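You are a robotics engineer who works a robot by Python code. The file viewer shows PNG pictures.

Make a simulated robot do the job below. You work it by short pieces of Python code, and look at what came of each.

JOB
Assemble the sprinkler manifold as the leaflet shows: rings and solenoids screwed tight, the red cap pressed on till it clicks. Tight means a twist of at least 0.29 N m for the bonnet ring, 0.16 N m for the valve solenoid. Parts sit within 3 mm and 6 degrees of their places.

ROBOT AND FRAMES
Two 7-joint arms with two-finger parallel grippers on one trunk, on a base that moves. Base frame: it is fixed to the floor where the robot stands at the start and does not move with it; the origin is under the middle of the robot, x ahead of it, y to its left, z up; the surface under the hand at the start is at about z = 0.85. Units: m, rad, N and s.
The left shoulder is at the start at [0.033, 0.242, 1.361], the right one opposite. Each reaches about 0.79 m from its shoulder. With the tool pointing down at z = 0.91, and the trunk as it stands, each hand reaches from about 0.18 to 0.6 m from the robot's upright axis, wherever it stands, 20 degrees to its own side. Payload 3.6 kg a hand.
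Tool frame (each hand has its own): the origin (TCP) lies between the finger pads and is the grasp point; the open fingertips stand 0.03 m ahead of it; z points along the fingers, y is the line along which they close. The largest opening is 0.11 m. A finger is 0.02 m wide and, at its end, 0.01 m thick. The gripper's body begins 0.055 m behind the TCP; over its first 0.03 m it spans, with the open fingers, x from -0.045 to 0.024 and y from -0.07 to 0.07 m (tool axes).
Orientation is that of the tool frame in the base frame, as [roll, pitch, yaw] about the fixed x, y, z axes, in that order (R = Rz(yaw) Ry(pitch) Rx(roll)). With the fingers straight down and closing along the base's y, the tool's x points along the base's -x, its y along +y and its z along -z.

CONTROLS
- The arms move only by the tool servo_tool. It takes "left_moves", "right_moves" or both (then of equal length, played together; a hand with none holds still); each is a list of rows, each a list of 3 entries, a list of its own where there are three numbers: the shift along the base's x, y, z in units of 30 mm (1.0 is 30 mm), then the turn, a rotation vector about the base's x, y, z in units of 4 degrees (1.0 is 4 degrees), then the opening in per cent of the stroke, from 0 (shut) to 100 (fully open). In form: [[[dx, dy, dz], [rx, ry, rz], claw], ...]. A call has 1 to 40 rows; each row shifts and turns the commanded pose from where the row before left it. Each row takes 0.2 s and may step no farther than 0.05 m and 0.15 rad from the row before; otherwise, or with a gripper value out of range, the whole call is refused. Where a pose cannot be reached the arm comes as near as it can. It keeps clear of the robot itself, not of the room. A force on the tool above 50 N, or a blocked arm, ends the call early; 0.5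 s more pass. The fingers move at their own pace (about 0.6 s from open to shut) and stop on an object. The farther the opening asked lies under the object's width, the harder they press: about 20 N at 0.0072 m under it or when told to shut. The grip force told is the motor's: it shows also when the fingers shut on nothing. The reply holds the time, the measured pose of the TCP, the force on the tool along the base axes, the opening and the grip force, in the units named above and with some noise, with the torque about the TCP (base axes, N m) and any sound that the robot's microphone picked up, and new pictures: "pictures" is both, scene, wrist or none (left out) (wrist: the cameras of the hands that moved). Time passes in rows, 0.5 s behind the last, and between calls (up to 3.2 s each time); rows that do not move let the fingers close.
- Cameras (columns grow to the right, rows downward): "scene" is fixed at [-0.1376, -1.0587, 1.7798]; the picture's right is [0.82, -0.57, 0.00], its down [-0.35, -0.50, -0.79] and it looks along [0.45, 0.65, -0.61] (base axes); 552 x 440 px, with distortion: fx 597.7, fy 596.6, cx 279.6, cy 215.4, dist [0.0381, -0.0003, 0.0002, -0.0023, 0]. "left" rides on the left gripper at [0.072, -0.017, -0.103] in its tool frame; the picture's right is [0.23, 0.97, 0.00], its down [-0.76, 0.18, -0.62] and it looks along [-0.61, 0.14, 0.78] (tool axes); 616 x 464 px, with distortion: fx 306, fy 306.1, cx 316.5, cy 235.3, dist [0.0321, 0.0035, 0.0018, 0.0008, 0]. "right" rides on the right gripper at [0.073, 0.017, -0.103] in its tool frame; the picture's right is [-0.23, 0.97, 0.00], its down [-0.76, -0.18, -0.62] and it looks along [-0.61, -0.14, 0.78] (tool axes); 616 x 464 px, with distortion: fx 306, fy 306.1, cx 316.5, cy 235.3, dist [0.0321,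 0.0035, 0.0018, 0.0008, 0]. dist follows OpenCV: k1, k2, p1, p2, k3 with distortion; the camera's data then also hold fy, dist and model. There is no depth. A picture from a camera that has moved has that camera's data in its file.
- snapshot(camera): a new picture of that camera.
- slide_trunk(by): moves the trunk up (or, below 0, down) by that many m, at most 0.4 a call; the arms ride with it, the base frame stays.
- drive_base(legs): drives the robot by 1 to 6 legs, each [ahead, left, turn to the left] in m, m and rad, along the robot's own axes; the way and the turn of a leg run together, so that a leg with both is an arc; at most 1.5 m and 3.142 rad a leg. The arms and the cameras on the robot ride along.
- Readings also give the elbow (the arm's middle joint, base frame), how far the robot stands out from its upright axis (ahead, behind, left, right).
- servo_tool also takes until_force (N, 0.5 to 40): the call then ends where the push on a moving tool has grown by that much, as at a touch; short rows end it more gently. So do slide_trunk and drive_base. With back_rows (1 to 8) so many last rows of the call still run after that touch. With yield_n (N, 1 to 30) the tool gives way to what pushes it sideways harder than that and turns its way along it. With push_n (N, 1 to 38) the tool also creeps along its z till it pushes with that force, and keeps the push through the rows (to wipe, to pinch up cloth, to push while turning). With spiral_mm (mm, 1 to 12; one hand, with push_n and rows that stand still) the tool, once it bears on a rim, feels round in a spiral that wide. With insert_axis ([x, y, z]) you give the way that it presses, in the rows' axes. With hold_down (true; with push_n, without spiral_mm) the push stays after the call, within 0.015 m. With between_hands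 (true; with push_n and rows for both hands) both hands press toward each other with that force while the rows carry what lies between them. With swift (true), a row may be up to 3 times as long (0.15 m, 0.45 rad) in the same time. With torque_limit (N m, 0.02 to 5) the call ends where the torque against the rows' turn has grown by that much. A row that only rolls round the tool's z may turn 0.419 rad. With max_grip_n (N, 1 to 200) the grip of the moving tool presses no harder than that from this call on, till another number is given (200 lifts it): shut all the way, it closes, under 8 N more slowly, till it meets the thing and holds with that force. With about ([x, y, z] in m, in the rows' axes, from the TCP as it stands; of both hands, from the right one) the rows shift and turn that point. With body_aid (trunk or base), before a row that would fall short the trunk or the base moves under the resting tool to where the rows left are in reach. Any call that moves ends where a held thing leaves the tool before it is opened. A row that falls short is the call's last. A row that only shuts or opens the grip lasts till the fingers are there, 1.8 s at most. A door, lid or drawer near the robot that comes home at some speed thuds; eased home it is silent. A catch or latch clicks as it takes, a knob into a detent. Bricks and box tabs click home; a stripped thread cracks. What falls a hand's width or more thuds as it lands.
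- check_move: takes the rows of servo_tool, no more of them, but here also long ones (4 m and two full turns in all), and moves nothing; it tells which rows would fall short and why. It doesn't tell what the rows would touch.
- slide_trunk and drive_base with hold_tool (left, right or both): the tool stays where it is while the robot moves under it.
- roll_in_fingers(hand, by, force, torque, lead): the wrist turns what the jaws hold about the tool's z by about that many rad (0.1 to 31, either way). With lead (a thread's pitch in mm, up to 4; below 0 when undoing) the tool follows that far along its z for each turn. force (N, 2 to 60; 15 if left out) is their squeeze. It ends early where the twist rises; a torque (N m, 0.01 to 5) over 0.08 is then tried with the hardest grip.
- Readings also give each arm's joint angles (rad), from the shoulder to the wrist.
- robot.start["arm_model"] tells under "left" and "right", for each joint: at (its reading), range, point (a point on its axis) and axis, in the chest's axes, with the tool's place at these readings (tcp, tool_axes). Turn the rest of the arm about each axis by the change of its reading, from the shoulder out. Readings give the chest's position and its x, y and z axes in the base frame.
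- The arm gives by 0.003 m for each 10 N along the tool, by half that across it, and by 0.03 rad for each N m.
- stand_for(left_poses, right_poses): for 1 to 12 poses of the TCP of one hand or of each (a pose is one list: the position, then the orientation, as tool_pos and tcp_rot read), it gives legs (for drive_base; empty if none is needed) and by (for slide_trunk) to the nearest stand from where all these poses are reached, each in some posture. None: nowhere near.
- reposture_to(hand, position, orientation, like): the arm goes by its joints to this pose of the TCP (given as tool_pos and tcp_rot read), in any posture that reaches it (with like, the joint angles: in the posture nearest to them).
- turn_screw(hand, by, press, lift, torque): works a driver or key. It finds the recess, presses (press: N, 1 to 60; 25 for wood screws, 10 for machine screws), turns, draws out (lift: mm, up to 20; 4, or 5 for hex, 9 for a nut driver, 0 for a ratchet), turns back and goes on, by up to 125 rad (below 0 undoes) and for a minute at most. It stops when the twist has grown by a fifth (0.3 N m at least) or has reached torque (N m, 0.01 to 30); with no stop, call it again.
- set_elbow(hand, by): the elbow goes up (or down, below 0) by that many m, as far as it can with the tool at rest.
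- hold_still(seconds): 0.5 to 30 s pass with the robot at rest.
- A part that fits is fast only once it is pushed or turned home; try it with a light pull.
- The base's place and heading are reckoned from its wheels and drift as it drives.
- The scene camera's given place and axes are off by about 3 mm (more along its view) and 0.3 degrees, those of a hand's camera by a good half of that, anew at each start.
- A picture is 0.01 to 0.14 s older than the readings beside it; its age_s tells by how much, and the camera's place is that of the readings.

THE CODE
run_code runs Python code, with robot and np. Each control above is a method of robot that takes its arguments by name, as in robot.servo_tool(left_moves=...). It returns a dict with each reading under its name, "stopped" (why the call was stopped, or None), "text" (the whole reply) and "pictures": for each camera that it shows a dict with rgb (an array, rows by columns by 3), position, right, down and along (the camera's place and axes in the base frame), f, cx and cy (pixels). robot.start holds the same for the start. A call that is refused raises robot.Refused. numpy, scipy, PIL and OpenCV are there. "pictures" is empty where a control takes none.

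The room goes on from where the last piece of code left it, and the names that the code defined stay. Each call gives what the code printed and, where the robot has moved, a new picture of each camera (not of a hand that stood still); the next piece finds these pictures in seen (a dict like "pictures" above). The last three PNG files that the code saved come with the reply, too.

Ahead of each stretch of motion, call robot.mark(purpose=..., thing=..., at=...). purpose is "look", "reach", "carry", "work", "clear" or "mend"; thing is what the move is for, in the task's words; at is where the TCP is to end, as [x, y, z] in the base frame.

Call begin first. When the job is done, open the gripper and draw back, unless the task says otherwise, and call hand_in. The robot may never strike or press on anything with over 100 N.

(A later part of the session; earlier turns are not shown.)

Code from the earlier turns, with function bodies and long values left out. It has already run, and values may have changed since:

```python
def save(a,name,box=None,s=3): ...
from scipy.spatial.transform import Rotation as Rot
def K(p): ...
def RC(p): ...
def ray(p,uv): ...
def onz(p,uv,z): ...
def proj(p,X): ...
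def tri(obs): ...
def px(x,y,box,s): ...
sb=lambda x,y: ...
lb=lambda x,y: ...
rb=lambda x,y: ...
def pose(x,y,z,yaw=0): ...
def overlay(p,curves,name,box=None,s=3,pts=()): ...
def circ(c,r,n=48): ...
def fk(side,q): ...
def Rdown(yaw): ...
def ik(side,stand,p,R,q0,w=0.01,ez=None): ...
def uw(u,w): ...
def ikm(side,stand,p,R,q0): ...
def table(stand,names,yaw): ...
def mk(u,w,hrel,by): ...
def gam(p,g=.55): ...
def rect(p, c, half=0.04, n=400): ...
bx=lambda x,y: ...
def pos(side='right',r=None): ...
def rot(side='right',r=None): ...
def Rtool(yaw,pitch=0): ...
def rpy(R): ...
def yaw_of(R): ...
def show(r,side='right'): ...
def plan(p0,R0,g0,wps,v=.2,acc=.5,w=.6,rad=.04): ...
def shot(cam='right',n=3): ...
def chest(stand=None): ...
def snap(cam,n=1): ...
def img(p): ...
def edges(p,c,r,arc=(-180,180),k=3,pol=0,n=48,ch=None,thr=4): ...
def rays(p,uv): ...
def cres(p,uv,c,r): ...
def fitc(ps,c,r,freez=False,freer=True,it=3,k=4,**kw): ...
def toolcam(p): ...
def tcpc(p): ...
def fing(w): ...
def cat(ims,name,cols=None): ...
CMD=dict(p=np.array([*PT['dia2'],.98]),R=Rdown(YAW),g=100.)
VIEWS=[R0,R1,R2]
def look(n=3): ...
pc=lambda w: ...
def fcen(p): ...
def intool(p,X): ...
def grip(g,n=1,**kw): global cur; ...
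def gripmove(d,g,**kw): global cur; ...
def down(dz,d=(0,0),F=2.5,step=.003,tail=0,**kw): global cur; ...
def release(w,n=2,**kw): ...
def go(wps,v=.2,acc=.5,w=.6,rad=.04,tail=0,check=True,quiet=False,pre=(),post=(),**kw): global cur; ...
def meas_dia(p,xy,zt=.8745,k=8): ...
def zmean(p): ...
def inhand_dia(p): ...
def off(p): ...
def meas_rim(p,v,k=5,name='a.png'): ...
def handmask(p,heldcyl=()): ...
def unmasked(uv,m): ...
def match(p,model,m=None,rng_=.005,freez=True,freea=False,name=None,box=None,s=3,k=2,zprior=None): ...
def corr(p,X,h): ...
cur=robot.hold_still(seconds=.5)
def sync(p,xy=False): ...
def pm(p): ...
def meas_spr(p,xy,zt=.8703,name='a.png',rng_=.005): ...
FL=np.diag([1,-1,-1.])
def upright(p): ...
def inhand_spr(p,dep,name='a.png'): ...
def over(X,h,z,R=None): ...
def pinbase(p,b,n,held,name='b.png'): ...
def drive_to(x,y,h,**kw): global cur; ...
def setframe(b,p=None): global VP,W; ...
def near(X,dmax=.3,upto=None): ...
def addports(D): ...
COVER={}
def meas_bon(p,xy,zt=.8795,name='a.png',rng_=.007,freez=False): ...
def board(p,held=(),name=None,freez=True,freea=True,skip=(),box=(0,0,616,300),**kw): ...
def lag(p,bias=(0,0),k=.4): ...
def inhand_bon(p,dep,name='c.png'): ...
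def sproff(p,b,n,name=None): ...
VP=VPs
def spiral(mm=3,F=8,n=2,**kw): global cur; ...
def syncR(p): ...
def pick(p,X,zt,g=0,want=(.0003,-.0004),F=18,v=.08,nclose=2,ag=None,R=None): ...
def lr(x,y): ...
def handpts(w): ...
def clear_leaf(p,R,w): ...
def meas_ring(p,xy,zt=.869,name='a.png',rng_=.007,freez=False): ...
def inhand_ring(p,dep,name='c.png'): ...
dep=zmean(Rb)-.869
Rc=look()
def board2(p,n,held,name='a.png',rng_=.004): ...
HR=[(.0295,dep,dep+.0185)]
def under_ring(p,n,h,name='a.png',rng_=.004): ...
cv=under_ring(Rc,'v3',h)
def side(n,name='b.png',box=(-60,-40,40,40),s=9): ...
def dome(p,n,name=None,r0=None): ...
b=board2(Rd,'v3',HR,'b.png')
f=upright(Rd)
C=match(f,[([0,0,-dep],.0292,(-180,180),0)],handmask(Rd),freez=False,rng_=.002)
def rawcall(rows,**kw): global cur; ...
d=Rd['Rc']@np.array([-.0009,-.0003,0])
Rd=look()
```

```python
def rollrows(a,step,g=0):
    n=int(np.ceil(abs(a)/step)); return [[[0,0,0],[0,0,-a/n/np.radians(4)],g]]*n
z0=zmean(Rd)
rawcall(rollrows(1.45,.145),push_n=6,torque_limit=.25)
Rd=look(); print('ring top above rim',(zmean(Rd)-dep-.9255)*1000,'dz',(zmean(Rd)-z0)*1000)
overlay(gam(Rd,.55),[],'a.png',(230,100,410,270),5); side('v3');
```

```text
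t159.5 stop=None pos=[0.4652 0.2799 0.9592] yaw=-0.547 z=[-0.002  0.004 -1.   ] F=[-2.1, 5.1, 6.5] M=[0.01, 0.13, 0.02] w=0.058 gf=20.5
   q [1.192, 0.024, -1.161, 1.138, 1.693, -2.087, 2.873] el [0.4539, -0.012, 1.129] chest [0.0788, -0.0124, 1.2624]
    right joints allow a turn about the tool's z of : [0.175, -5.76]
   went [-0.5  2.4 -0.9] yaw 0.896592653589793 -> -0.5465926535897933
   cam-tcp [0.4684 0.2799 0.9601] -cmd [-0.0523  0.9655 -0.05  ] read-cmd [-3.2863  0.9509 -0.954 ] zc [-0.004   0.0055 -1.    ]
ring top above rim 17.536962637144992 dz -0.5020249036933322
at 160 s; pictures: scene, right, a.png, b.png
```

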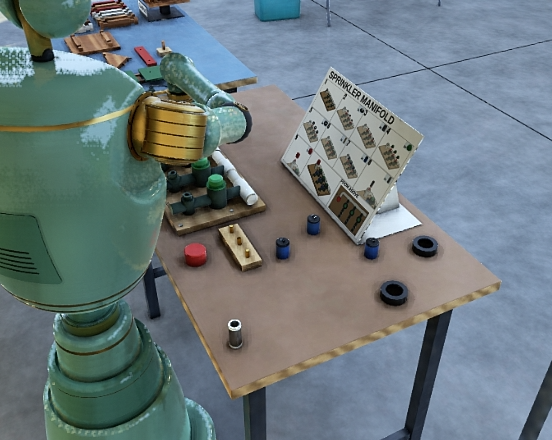

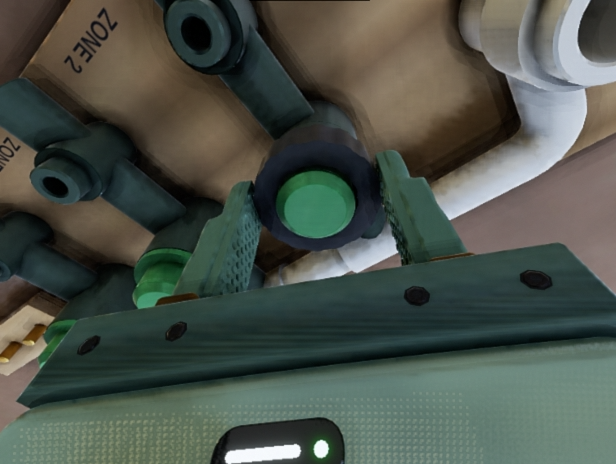

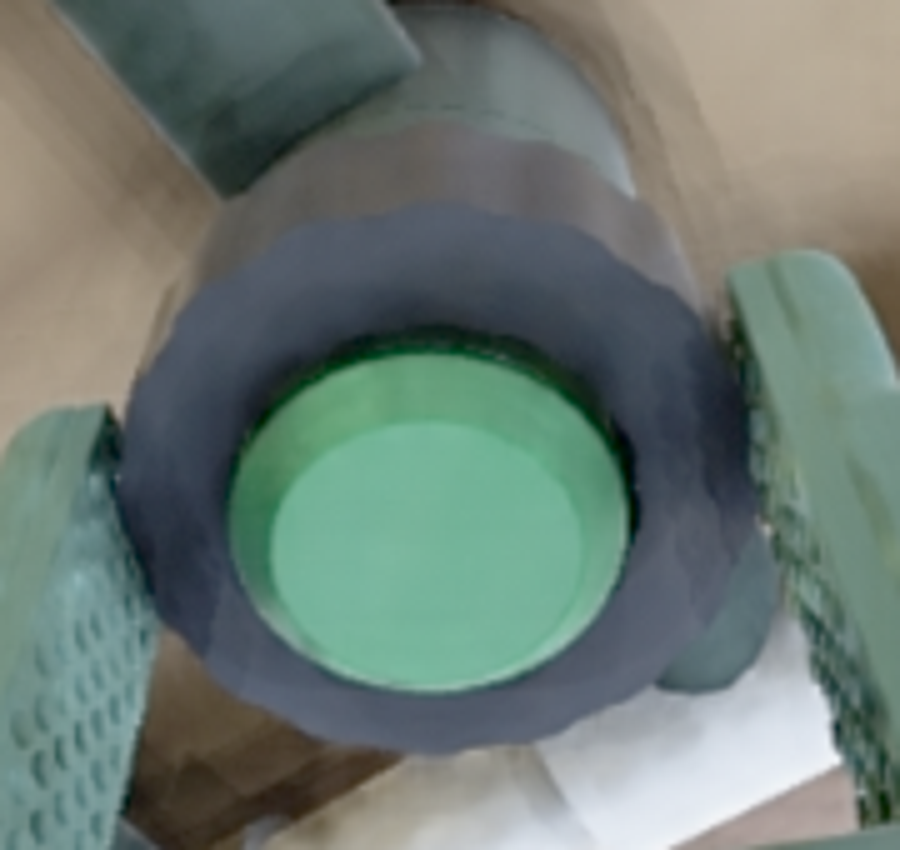

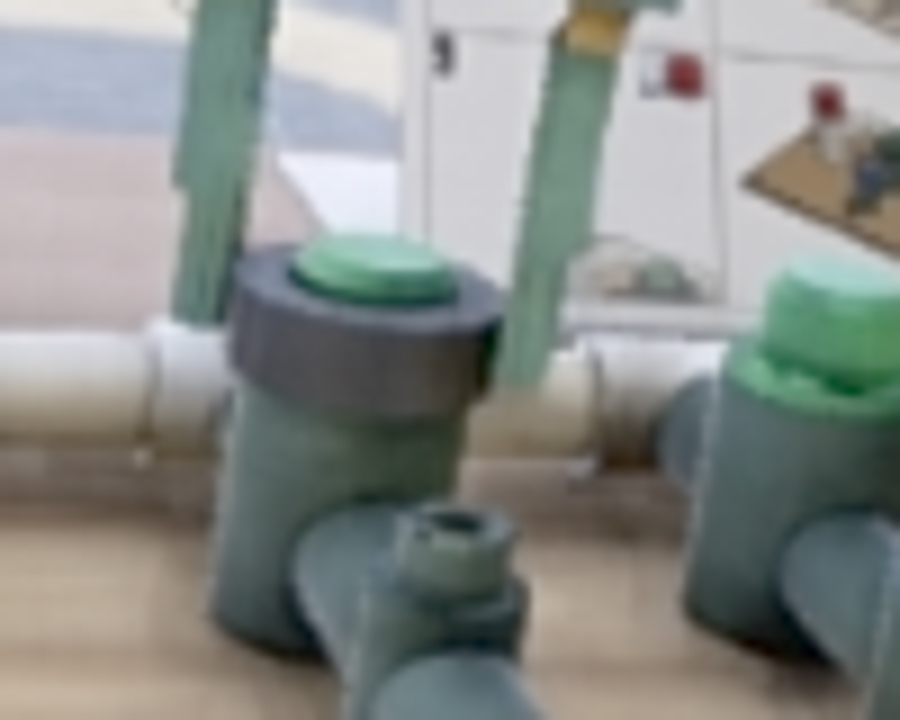

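```python
def ports(p,held=(),name=None,rng_=.004,freez=True):
    model=[(VP[k],r,(-180,180),pol) for k in('p1','p2','p3') if k not in COVER for r,pol in((.0105,0),(.0059,1))]
    C=match(p,model,handmask(p,held),freez=freez,freea=True,name=name,box=(0,0,616,300),s=2.5,rng_=rng_)
    a=np.arctan2(*(C[-1]-C[0])[1::-1])-np.arctan2(*(model[-1][0]-model[0][0])[1::-1]) if len(model)>2 else 0
    return {k:C[0]+Rot.from_euler('z',a).apply(v-model[0][0]) for k,v in VP.items()}
b=ports(Rd,HR,'a.png'); print(intool(Rd,b['v3']), b['v3'])
def dome(p,n,name=None):
    v=VP[n]+[0,0,p['tc'][2]-zmean(p)+.0235]
    C=match(p,[(v,.0139,(60,300),-1)],handmask(p),freez=False,rng_=.004,name=name,box=(240,120,400,260),s=5); print('   dome top in tool',intool(p,C[0]),C[0]); return C[0]
dome(Rd,'v3','b.png'); dome(VIEWS[-2],'v3')
f=upright(Rd); C=match(f,[([0,0,-dep],.0292,(-180,180),0)],handmask(Rd),freez=False,rng_=.002); print(FL@C[0])
```

```text
match shift [1.309  1.8432 0.3792] ang 0.001 res [(72, 0.11), (68, -0.0), (60, 0.35), (66, -0.03)] mad 0.31
[-0.0015  0.0002  0.0342] [0.4697 0.2795 0.9259]
   match shift [0.5612 0.3334 0.    ] ang 0.0 res [(47, -0.05)] mad 0.085
   dome top in tool [-0.0018 -0.0014  0.0106] [0.4692 0.2779 0.9495]
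   match shift [-0.5293 -0.6738  0.    ] ang 0.0 res [(46, 0.0)] mad 0.046
   dome top in tool [-0.0004 -0.0009  0.0112] [0.4681 0.2768 0.9491]
   match shift [-1.0569  0.3084  0.    ] ang 0.0 res [(50, 0.07)] mad 0.285
[-0.0011 -0.0003  0.0166]
at 160 s; pictures: a.png, b.png
```

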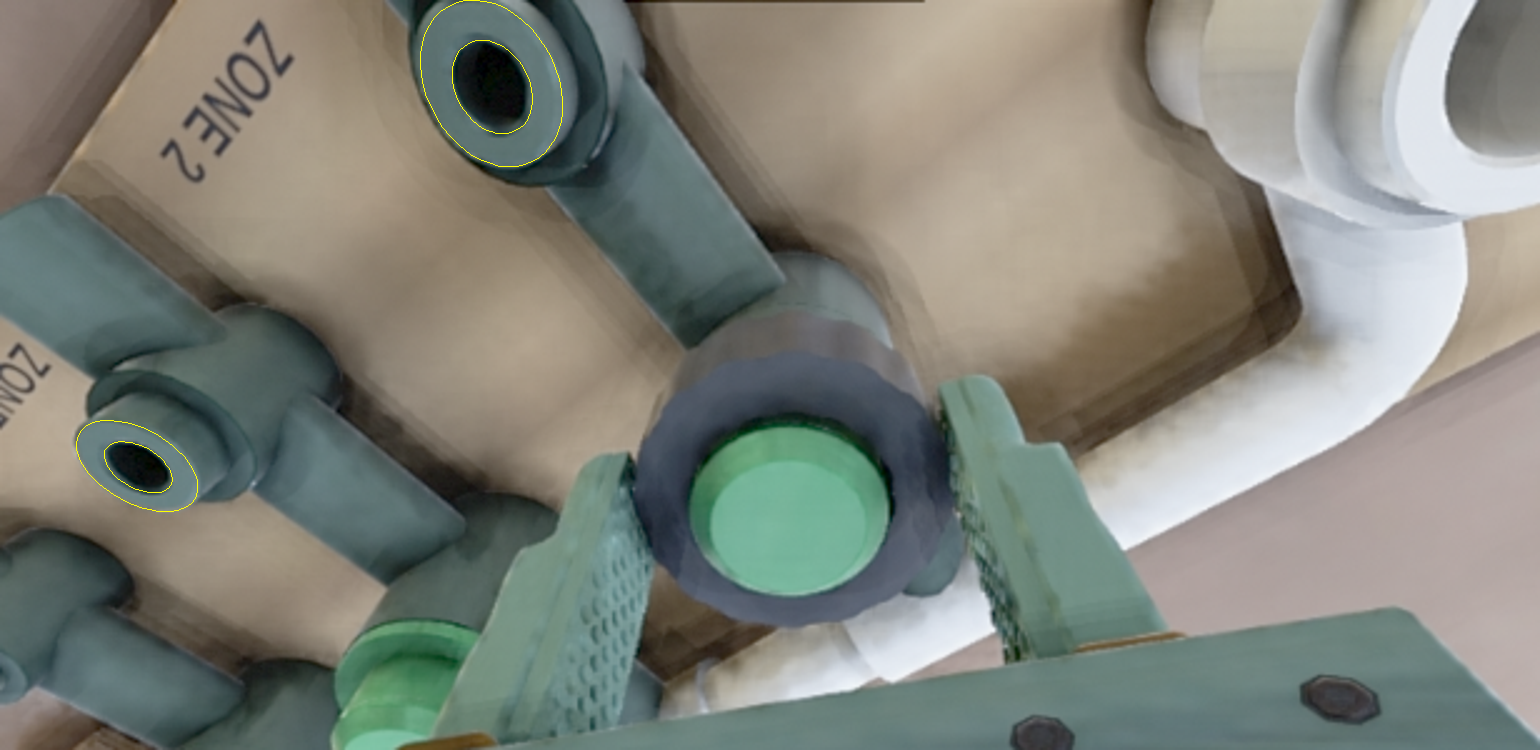

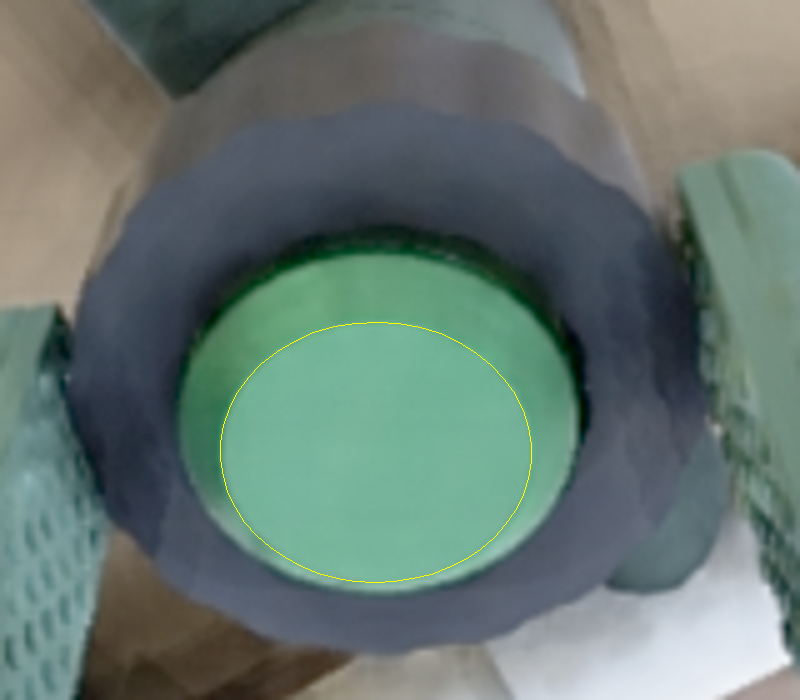

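```python
g=pc(.068)
rows=[[[0,0,0],[0,0,0],g],[[.0013/.03,.0004/.03,0],[0,0,0],g]]+rollrows(-1.6,.27,g)
rawcall(rows,max_grip_n=200)
Re=look(); z0=zmean(Re); dome(Re,'v3')
r=robot.roll_in_fingers(hand='right',by=14,force=15,torque=0.42,lead=3); cur=r; show(r); print(r['text'][-600:])
Rf=look(); print('dz',(zmean(Rf)-z0)*1000)
overlay(gam(Rf,.55),[],'a.png',(230,100,410,270),5); side('v3');
```

```text
t163.0 stop=None pos=[0.4693 0.2787 0.9563] yaw=1.050 z=[-0.002 -0.001 -1.   ] F=[0.4, -0.1, -0.4] M=[-0.04, -0.01, 0.0] w=0.068 gf=0.1
   q [1.164, 0.012, -1.114, 1.127, 1.662, -2.124, 1.272] el [0.4512, -0.0104, 1.1222] chest [0.0791, -0.0122, 1.2627]
    right joints allow a turn about the tool's z of : [1.745, -4.189]
   went [ 4.1 -1.2 -2.9] yaw -0.5465926535897933 -> 1.0495926535897933
   cam-tcp [0.4696 0.2783 0.9571] -cmd [ 1.1357 -0.6442 -3.0578] read-cmd [ 0.8137 -0.2491 -3.854 ] zc [-0.0009 -0.001  -1.    ]
   match shift [-0.2533 -0.2889  0.    ] ang 0.0 res [(48, -0.02)] mad 0.044
   dome top in tool [0.0015 0.0005 0.0077] [0.4684 0.2772 0.9494]
t216.7 stop=None pos=[0.4675 0.2796 0.9507] yaw=2.754 z=[-0.003 -0.01  -1.   ] F=[0.1, 0.5, -1.1] M=[-0.01, -0.02, -0.01] w=0.0729 gf=0.0
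   q [1.19, 0.014, -1.175, 1.108, 1.684, -2.075, -0.445] el [0.4554, -0.0073, 1.1281] chest [0.0791, -0.0122, 1.2627]
    fingers rolled : 13.998
    strokes : 6
    right_mean force : [-0.21, -0.23, -0.09]
t_tcp_rot: [3.131, -0.001, -0.388]
right_force: [0.1, 0.5, -1.1]
right_mean force: [-0.21, -0.23, -0.09]
right_moment: [-0.01, -0.02, -0.01]
right_grip_width: 0.0729
right_gripper_force: 0.0
right_joint angles: [1.19, 0.014, -1.175, 1.108, 1.684, -2.075, -0.445]
right_elbow: [0.4554, -0.0073, 1.1281]
trunk travel left (down, up): [-0.375, 0.388]
robot x, y, heading: [0.0528, -0.0334, 0.633]
stands out: [0.579, 0.287, 0.592, 0.304]
chest position: [0.0791, -0.0122, 1.2627]
chest axes: [[0.7998, 0.5936, -0.089], [-0.596, 0.803, -0.0002], [0.0713, 0.0532, 0.996]]
fingers rolled: 13.998
strokes: 6
   cam-tcp [0.468  0.2796 0.9524] -cmd [-0.4652  0.6177 -7.7867] read-cmd [-0.9863  0.6509 -9.454 ] zc [-0.004  -0.0112 -0.9999]
dz -5.164487154067698
at 217 s; pictures: scene, right, a.png, b.png
```

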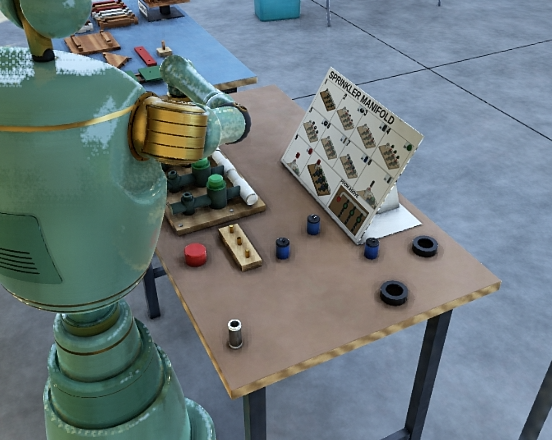

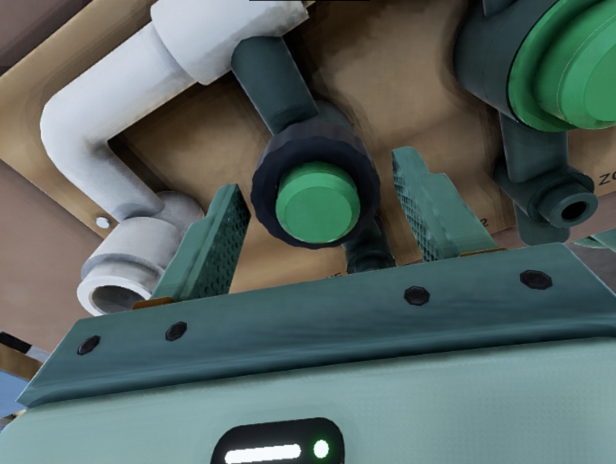

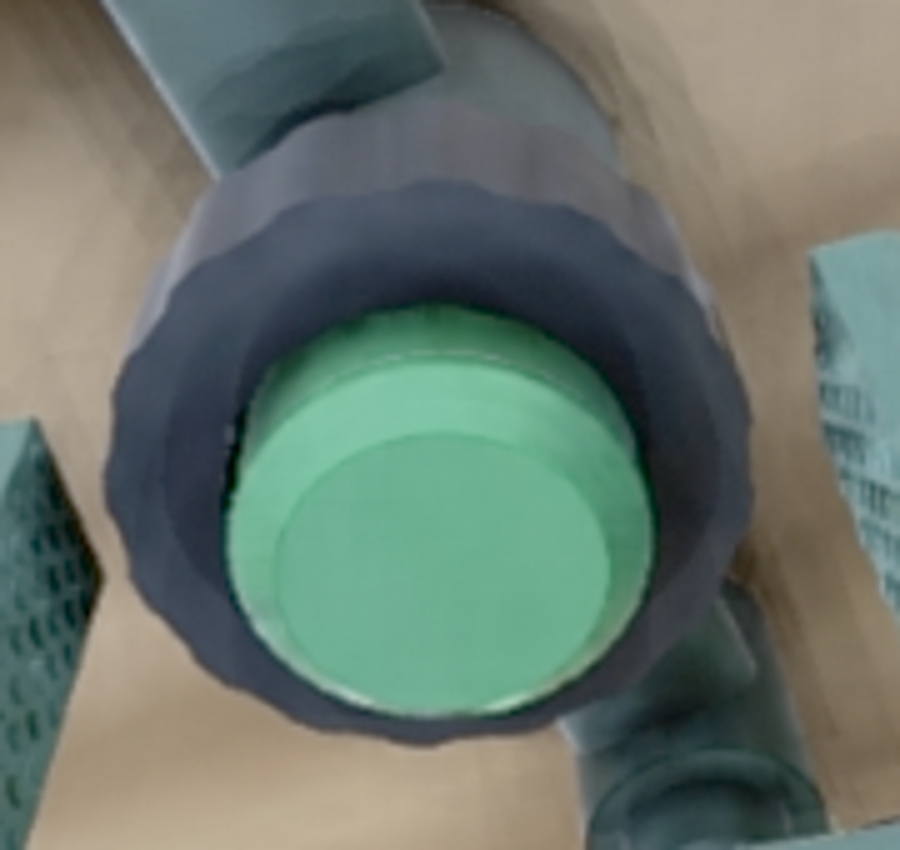

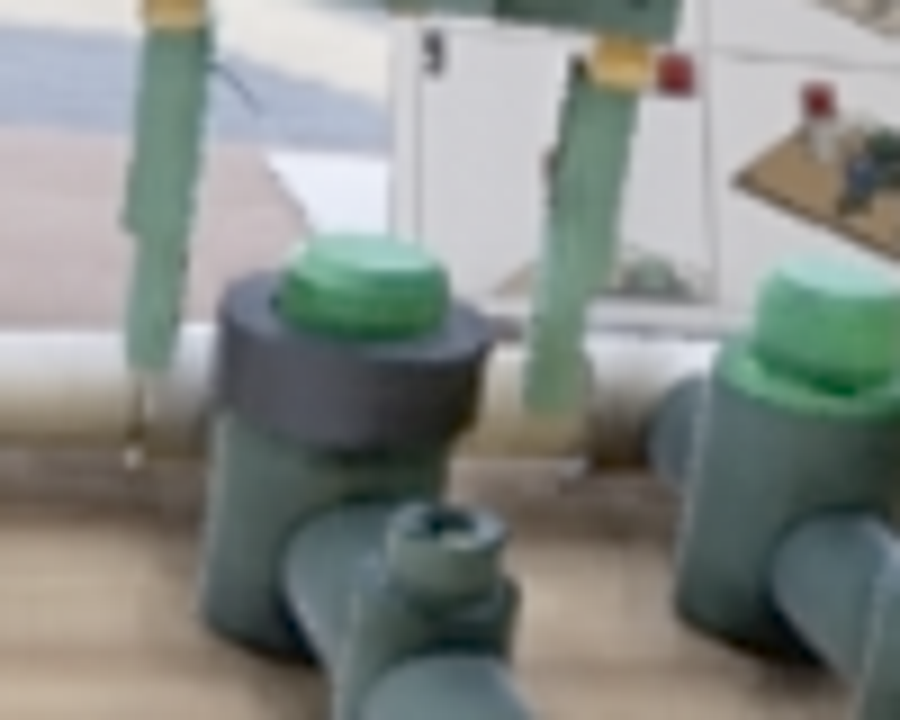

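```python
def ringz(p,n,name=None):
    """height of the ring's top over the rim, from its place and size against the dome and ports"""
    v=VP[n]+[0,0,p['tc'][2]-zmean(p)]
    dm=match(p,[(v+[0,0,.0235],.0139,(60,300),-1)],handmask(p),freez=False,rng_=.004)[0]
    best=None
    for zz in np.arange(.005,.020,.0005):
        c=np.array([dm[0],dm[1],v[2]+zz]); e=edges(p,c,.0292,arc=(100,260),k=1.5,pol=0,n=60,thr=1.5); 
        if len(e)>20:
            sc=np.median(np.abs(cres(p,e,c,.0292)))-len(e)*2e-5
            if best is None or sc<best[0]: best=(sc,zz,c)
    if name: overlay(gam(p,.5),[circ(best[2],.0292),circ(dm,.0139)],name,(230,100,410,270),5)
    print('   ring top over rim (mm)',round(best[1]*1000,1)); return best[1]
ringz(Re,'v3'); ringz(Rf,'v3'); z0=zmean(Rf)
r=robot.roll_in_fingers(hand='right',by=12,force=15,torque=0.42,lead=3); cur=r; show(r); print(r['text'][-250:])
Rf=look(); print('dz',(zmean(Rf)-z0)*1000); ringz(Rf,'v3','a.png'); side('v3');
```

```text
match shift [-0.2533 -0.2889  0.    ] ang 0.0 res [(48, -0.02)] mad 0.044
   ring top over rim (mm) 19.0
   match shift [ 4.5818 -3.5437  0.    ] ang 0.0 res [(32, 0.22)] mad 0.274
   ring top over rim (mm) 9.0
t240.2 stop=the twist at the wrist rose to the torque asked for pos=[0.4668 0.2797 0.9504] yaw=2.769 z=[-0.006 -0.009 -1.   ] F=[0.5, 0.2, 0.0] M=[-0.01, 0.0, 0.04] w=0.0729 gf=0.1
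   q [1.192, 0.017, -1.18, 1.107, 1.688, -2.063, -0.466] el [0.4554, -0.0096, 1.1308] chest [0.0792, -0.0122, 1.2627]
    fingers rolled : 3.857
    strokes : 4
    right_mean force : [0.22, 0.15, -0.22]
79, 0.287, 0.592, 0.305]
chest position: [0.0792, -0.0122, 1.2627]
chest axes: [[0.7998, 0.5936, -0.089], [-0.596, 0.803, -0.0002], [0.0713, 0.0532, 0.996]]
fingers rolled: 3.857
strokes: 4
stopped: the twist at the wrist rose to the torque asked for
   cam-tcp [0.467  0.2786 0.9509] -cmd [-1.478  -0.3524 -9.2863] read-cmd [-1.6863  0.7509 -9.754 ] zc [-0.0095 -0.0077 -0.9999]
dz -0.8997660128735596
   match shift [ 5.2269 -0.0834  0.    ] ang 0.0 res [(29, 0.16)] mad 0.37
   ring top over rim (mm) 5.5
at 240 s; pictures: scene, a.png, b.png
```

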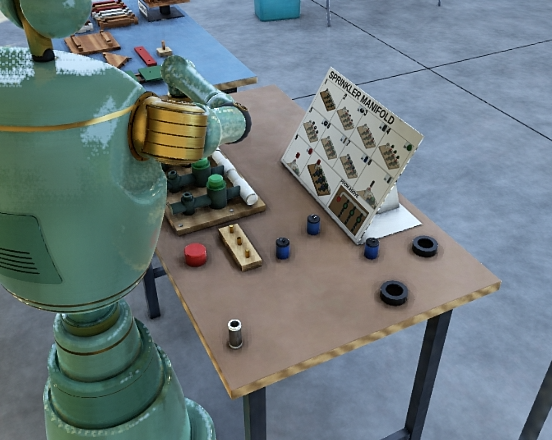

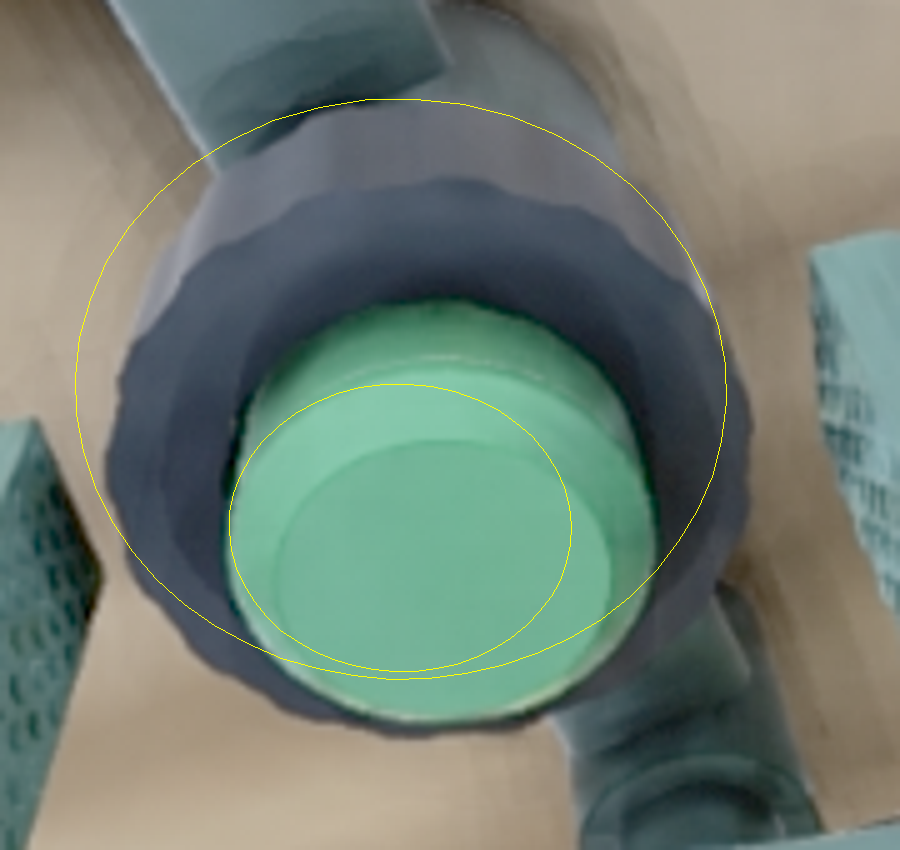

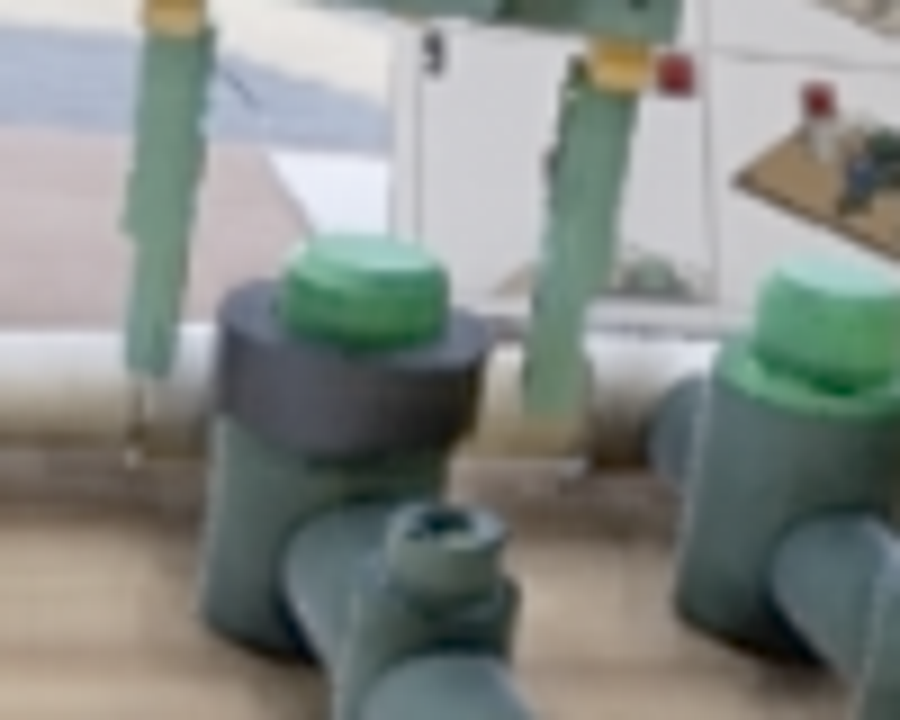

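```python
COVER['v3']='ring'
def fullsync(p): sync(p,True); syncR(p)
fullsync(Rf)
p=[q for q in VIEWS if 'tc' in q and abs(q['tc'][0]-.7271)<.001 and abs(q['tc'][2]-.9336)<.001][0]
C=match(pm(p),[([.768,-.356,.869],.0184,(-180,180),1),([.768,-.356,.869],.0292,(-180,180),0)],None,freez=False,rng_=.008); G3=C[0]; print(G3)
def pathclear(wps,**kw):
    rows=plan(CMD['p'],CMD['R'],CMD['g'],wps,**kw); P=CMD['p'].copy(); R=CMD['R'].copy(); out=[]
    for d,rv,g in rows:
        P=P+np.array(d)*.03; R=Rot.from_rotvec(np.array(rv)*np.radians(4)).as_matrix()@R; out.append(clear_leaf(P,R,g*.0011))
    print('   leaflet room',np.round(out,3)); print('  ',len(rows),robot.check_move(right_moves=rows)['text'])
CMD['g']=pc(.073); P=CMD['p']; T=np.array([G3[0],G3[1],.925])
wps=[(P+[0,0,.055],None,pc(.076)),([.53,-.10,1.0],Rdown(2.15),None),([.62,-.39,.985],Rdown(1.65),None),(T+[-.01,-.015,.04],Rdown(1.45),None),(T,None,None)]
pathclear(wps+[(T-[0,0,.04],None,None)],v=.24,rad=.05)
```

```text
match shift [2.219  0.5612 0.    ] ang 0.0 res [(70, 0.1), (72, 0.07)] mad 0.247
[ 0.7702 -0.3554  0.869 ]
   leaflet room [0.228 0.241 0.231 0.219 0.209 0.197 0.182 0.167 0.152 0.137 0.119 0.099 0.079 0.062 0.064 0.073 0.069 0.064 0.051 0.036 0.034 0.034]
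   22 every row is in reach
at 240 s; pictures: scene
```

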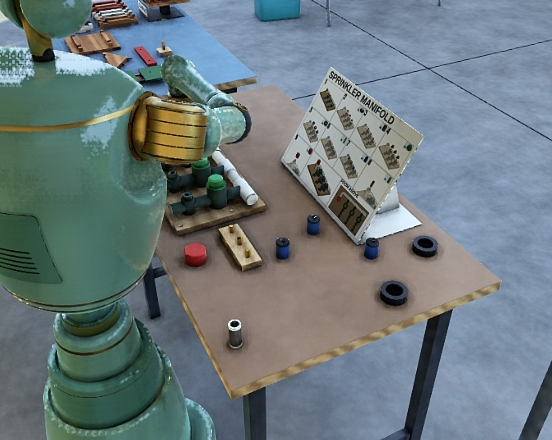

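```python
robot.mark(purpose='reach',thing='second ring',at=[G3[0],G3[1],.884])
go(wps,v=.24,acc=.35,rad=.05,tail=1)
Ra=look(); sync(Ra)
def meas_ring(p,xy,zt=.869,name='a.png',rng_=.007,freez=False):
    x,y=xy
    C=match(p,[([x,y,zt],.0184,(-180,180),1),([x,y,zt],.0292,(-180,180),0)],handmask(p),freez=freez,rng_=rng_,name=name,box=(230,70,410,240),s=5)
    print('   ring',C[0],'tool',intool(p,C[0])); return C[0]
cg=meas_ring(Ra,G3[:2]); side('v2',box=(-80,-40,70,40),s=7);
```

```text
t245.6 stop=None pos=[ 0.7705 -0.3545  0.9224] yaw=1.446 z=[ 0.001  0.006 -1.   ] F=[0.9, 0.6, 0.4] M=[-0.01, 0.01, 0.02] w=0.0758 gf=0.1
   q [0.939, 1.25, -1.051, 0.808, 1.995, -1.548, -0.846] el [0.4949, -0.3664, 1.1928] chest [0.0781, -0.0133, 1.2626]
    right joints allow a turn about the tool's z of : [3.84, -2.094]
   cam-tcp [ 0.7717 -0.3552  0.9234] -cmd [ 1.4693  0.2804 -1.6308] read-cmd [ 0.281   0.9388 -2.6   ] zc [-0.0004  0.0054 -1.    ]
   match shift [ 1.3842 -1.5111  0.    ] ang 0.0 res [(70, 0.11), (72, 0.17)] mad 0.269
   ring [ 0.7716 -0.3569  0.869 ] tool [ 0.0021 -0.0002  0.0544]
at 246 s; pictures: scene, right, a.png, b.png
```

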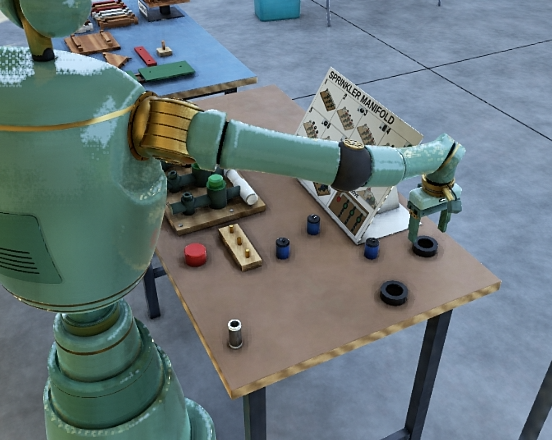

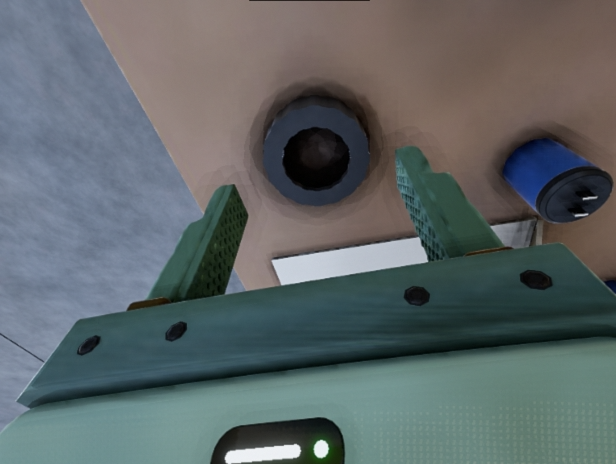

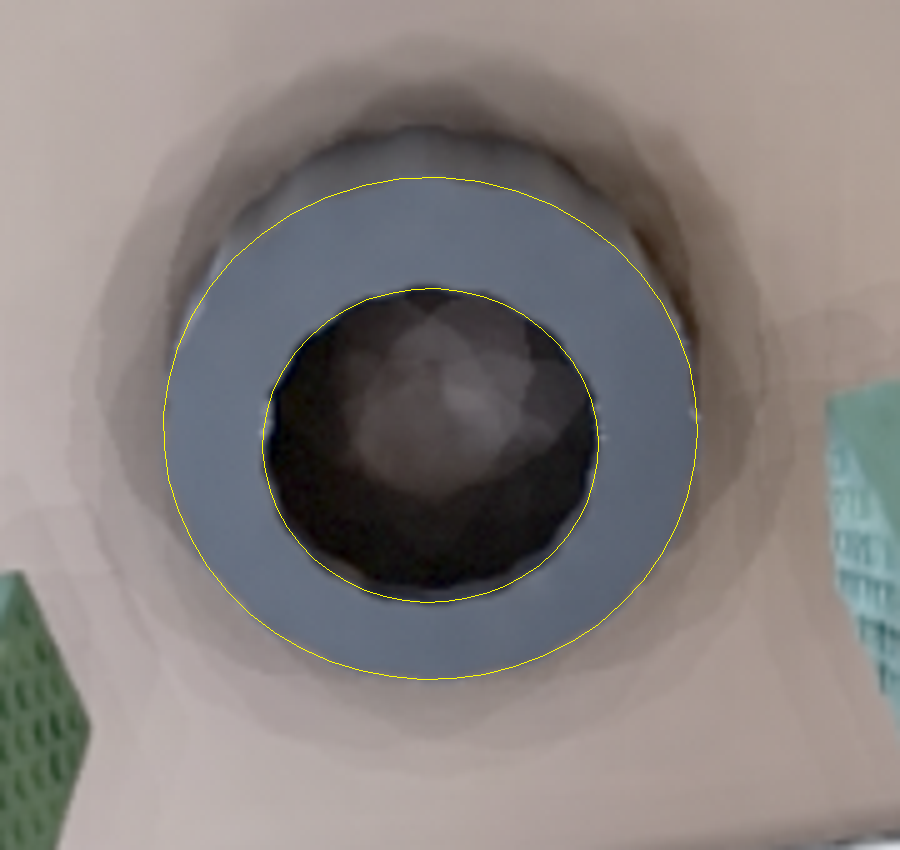

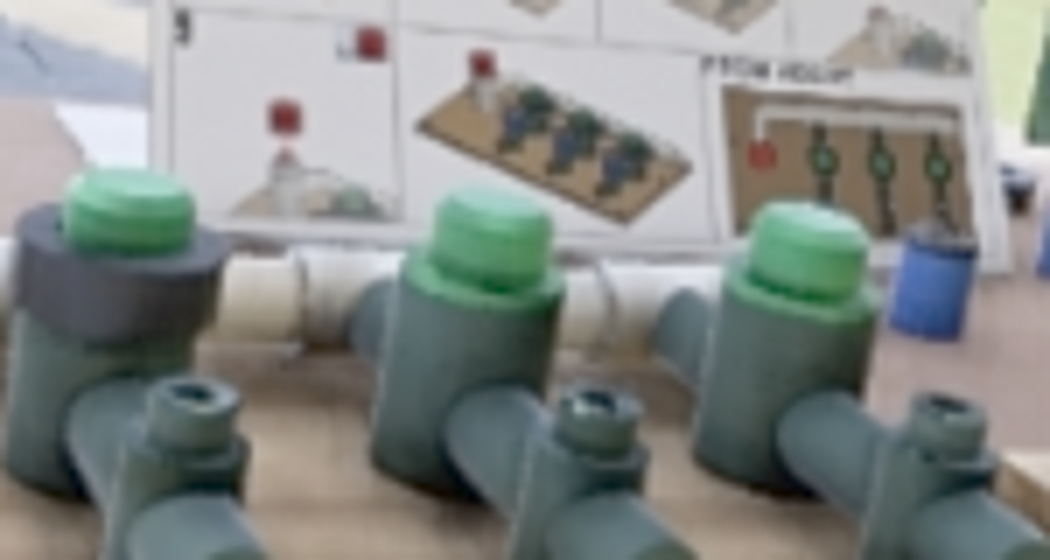

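```python
syncR(Ra); pick(Ra,cg,.8845,F=20,want=(.0006,-.0003),R=Rdown(1.45))
Rb=look(); sync(Rb,True); dep=zmean(Rb)-.869; h=inhand_ring(Rb,dep)
assert 0.054<cur['right_grip_width']<0.062
YR=2.7
robot.mark(purpose='carry',thing='second ring onto the middle valve',at=[*VP['v2'][:2],.957])
P=CMD['p']; T=over(VP['v2'],h,.990,Rdown(YR))
wps=[(P+[-.005,-.012,.075],None,0),([.62,-.39,.985],Rdown(1.6),0),([.53,-.10,1.01],Rdown(2.1),0),(T+[0,0,.025],Rdown(YR),0),(T,None,0)]
pathclear(wps,v=.24,acc=.35,rad=.045)
go(wps,v=.24,acc=.35,rad=.045,tail=1)
Rc=look(); sync(Rc); h=inhand_ring(Rc,dep,None); cv=under_ring(Rc,'v2',h)
```

```text
shift [ -0.0403  -1.1285 -38.3846]
t247.5 stop=None pos=[ 0.7721 -0.3565  0.8869] yaw=1.449 z=[ 0.    -0.001 -1.   ] F=[0.4, 0.6, -0.1] M=[-0.01, 0.03, -0.01] w=0.0581 gf=20.2
   q [0.904, 1.161, -1.042, 0.665, 1.963, -1.473, -0.953] el [0.4977, -0.3493, 1.1723] chest [0.078, -0.0134, 1.2626]
    right joints allow a turn about the tool's z of : [4.014, -2.094]
    right_mean force : [-0.03, -0.05, -0.2]
   cam-tcp [ 0.7725 -0.356   0.8868] -cmd [2.291  0.5723 2.3014] read-cmd [1.9213 0.0673 2.4   ] zc [-0.0006  0.0017 -1.    ]
   match shift [-1.981   0.3895  0.    ] ang 0.0 res [(70, 0.29), (51, 0.05)] mad 0.292
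   in hand [-0.002  -0.0004  0.0179]
   leaflet room [0.036 0.039 0.045 0.056 0.067 0.075 0.073 0.079 0.085 0.103 0.123 0.143 0.162 0.182 0.195 0.207 0.219 0.232 0.24  0.234 0.231]
   21 every row is in reach
t252.2 stop=None pos=[0.4551 0.167  0.9896] yaw=2.699 z=[ 0.002 -0.    -1.   ] F=[1.2, -0.6, -0.1] M=[0.0, -0.01, 0.0] w=0.0581 gf=20.4
   q [1.136, 0.387, -1.168, 1.754, 1.953, -2.297, -0.014] el [0.5107, -0.1127, 1.1223] chest [0.0789, -0.0125, 1.2615]
    right joints allow a turn about the tool's z of : [3.142, -3.142]
   cam-tcp [0.4553 0.1678 0.9904] -cmd [-0.657   0.6153  0.432 ] read-cmd [-0.8089 -0.2076 -0.4   ] zc [ 0.002   0.0011 -1.    ]
   match shift [-2.163   0.1881  0.    ] ang 0.0 res [(70, 0.3), (53, 0.12)] mad 0.325
   in hand [-0.0022 -0.0002  0.0179]
   match shift [ 4.5241 -4.8986  0.    ] ang 0.0 res [(20, 0.03)] mad 0.253
      tool [0.005  0.0025 0.0641]
   match shift [-0.1494  1.6422  0.    ] ang 0.0 res [(35, 0.06)] mad 0.121
      tool [-0.002  -0.0015  0.041 ]
   match shift [-0.9759  1.9961  0.    ] ang 0.0 res [(6, -0.08), (36, -0.27)] mad 0.381
      tool [-0.0029 -0.0014  0.0641]
at 252 s; pictures: scene, right, c.png, a.png
```

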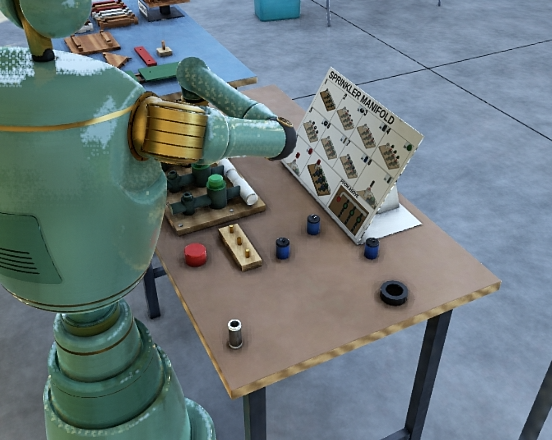

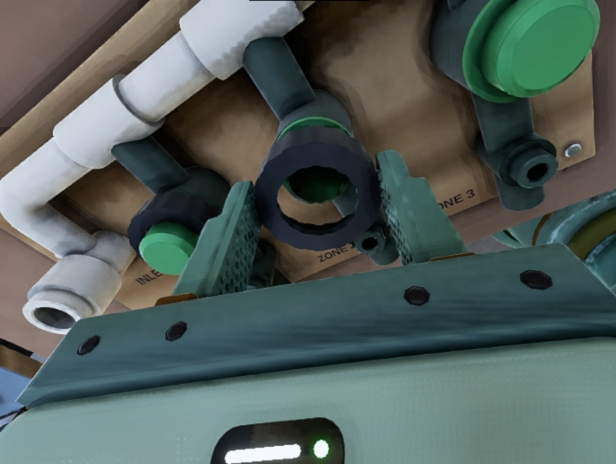

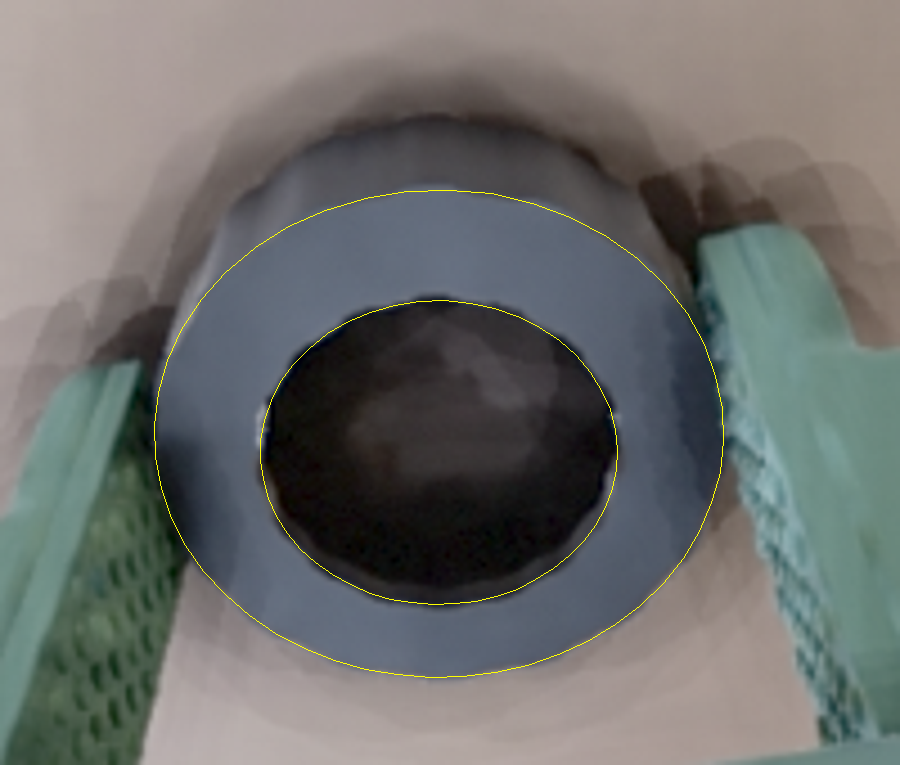

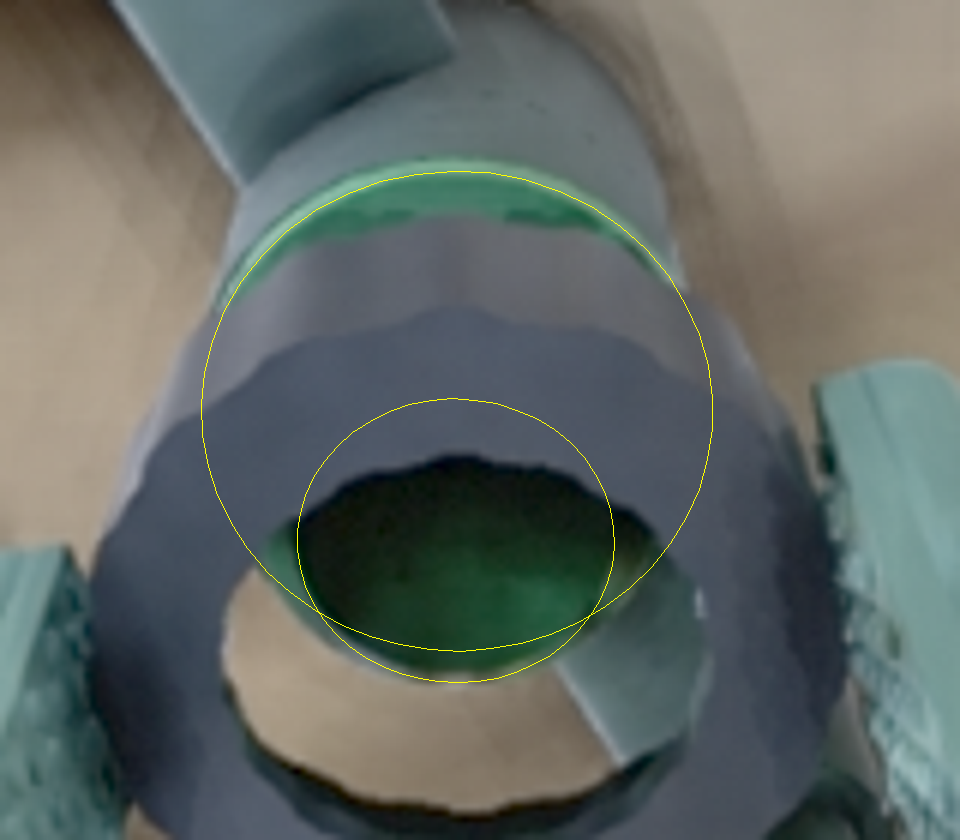

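```python
print(h,dep,cv,VP['v2'],intool(Rc,VP['v2']),intool(Rc,cv), Rc['tc'],Rc['tcp'])
overlay(gam(Rc,.55),[],'a.png',(200,60,440,280),4)
```

```text
[-0.0022 -0.0002  0.0179] 0.01785067539722074 [0.4533 0.1704 0.9259] [0.4543 0.1684 0.9255] [-0.0012  0.      0.0649] [-0.0029 -0.0014  0.0645] [0.4553 0.1678 0.9904] [0.4551 0.167  0.9896]
at 252 s; pictures: a.png
```

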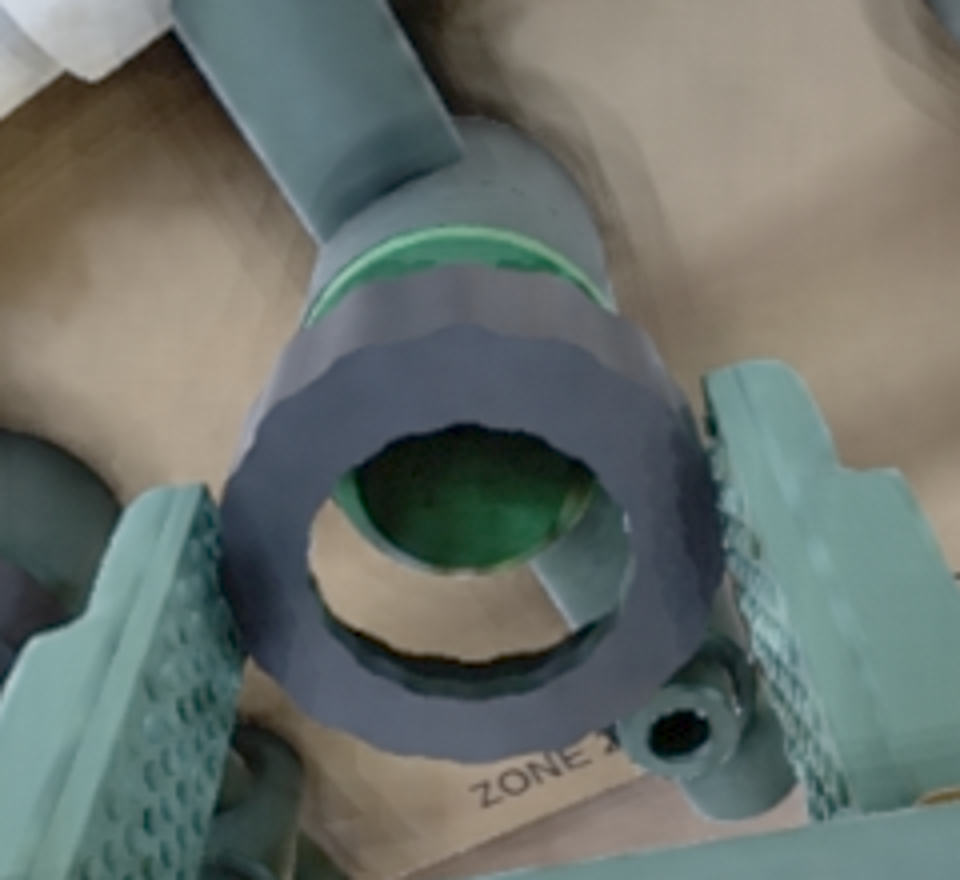

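```python
d=(Rc['Rc']@np.array([-.0005,-.0010,0]))[:2]
robot.mark(purpose='carry',thing='bonnet ring onto the middle valve',at=[float(CMD['p'][0]+d[0]),float(CMD['p'][1]+d[1]),0.958])
r=down(.046,d,F=7,step=.0033)
p=look(); overlay(gam(p,.55),[],'a.png',(200,60,440,280),4); side('v2')
print('ring top above rim',(zmean(p)-.017-VP['v2'][2])*1000)
```

```text
t254.9 stop=stopped in row 11 (right hand): the force on the tool changed by as much as was asked; the commanded pose now lies on the row's line, as far along as the tool got pos=[0.4548 0.169  0.961 ] yaw=2.697 z=[ 0.003  0.001 -1.   ] F=[1.9, 2.1, 1.5] M=[0.02, 0.0, -0.04] w=0.0583 gf=20.1
   q [1.066, 0.374, -1.159, 1.719, 1.843, -2.248, -0.084] el [0.4987, -0.1148, 1.1024] chest [0.079, -0.0124, 1.2614]
    right joints allow a turn about the tool's z of : [3.142, -3.142]
    stopped in row 11 (right hand) : the force on the tool changed by as much as was asked; the commanded pose now lies on the row's line, as far along as the tool got
   went [ -0.3   2.  -28.6]
   cam-tcp [0.4541 0.1682 0.9608] -cmd [-1.7614 -0.151  -0.5994] read-cmd [-1.0812  0.6747 -0.416 ] zc [ 0.0026  0.0015 -1.    ]
ring top above rim 18.40831170330992
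at 255 s; pictures: scene, right, a.png, b.png
```

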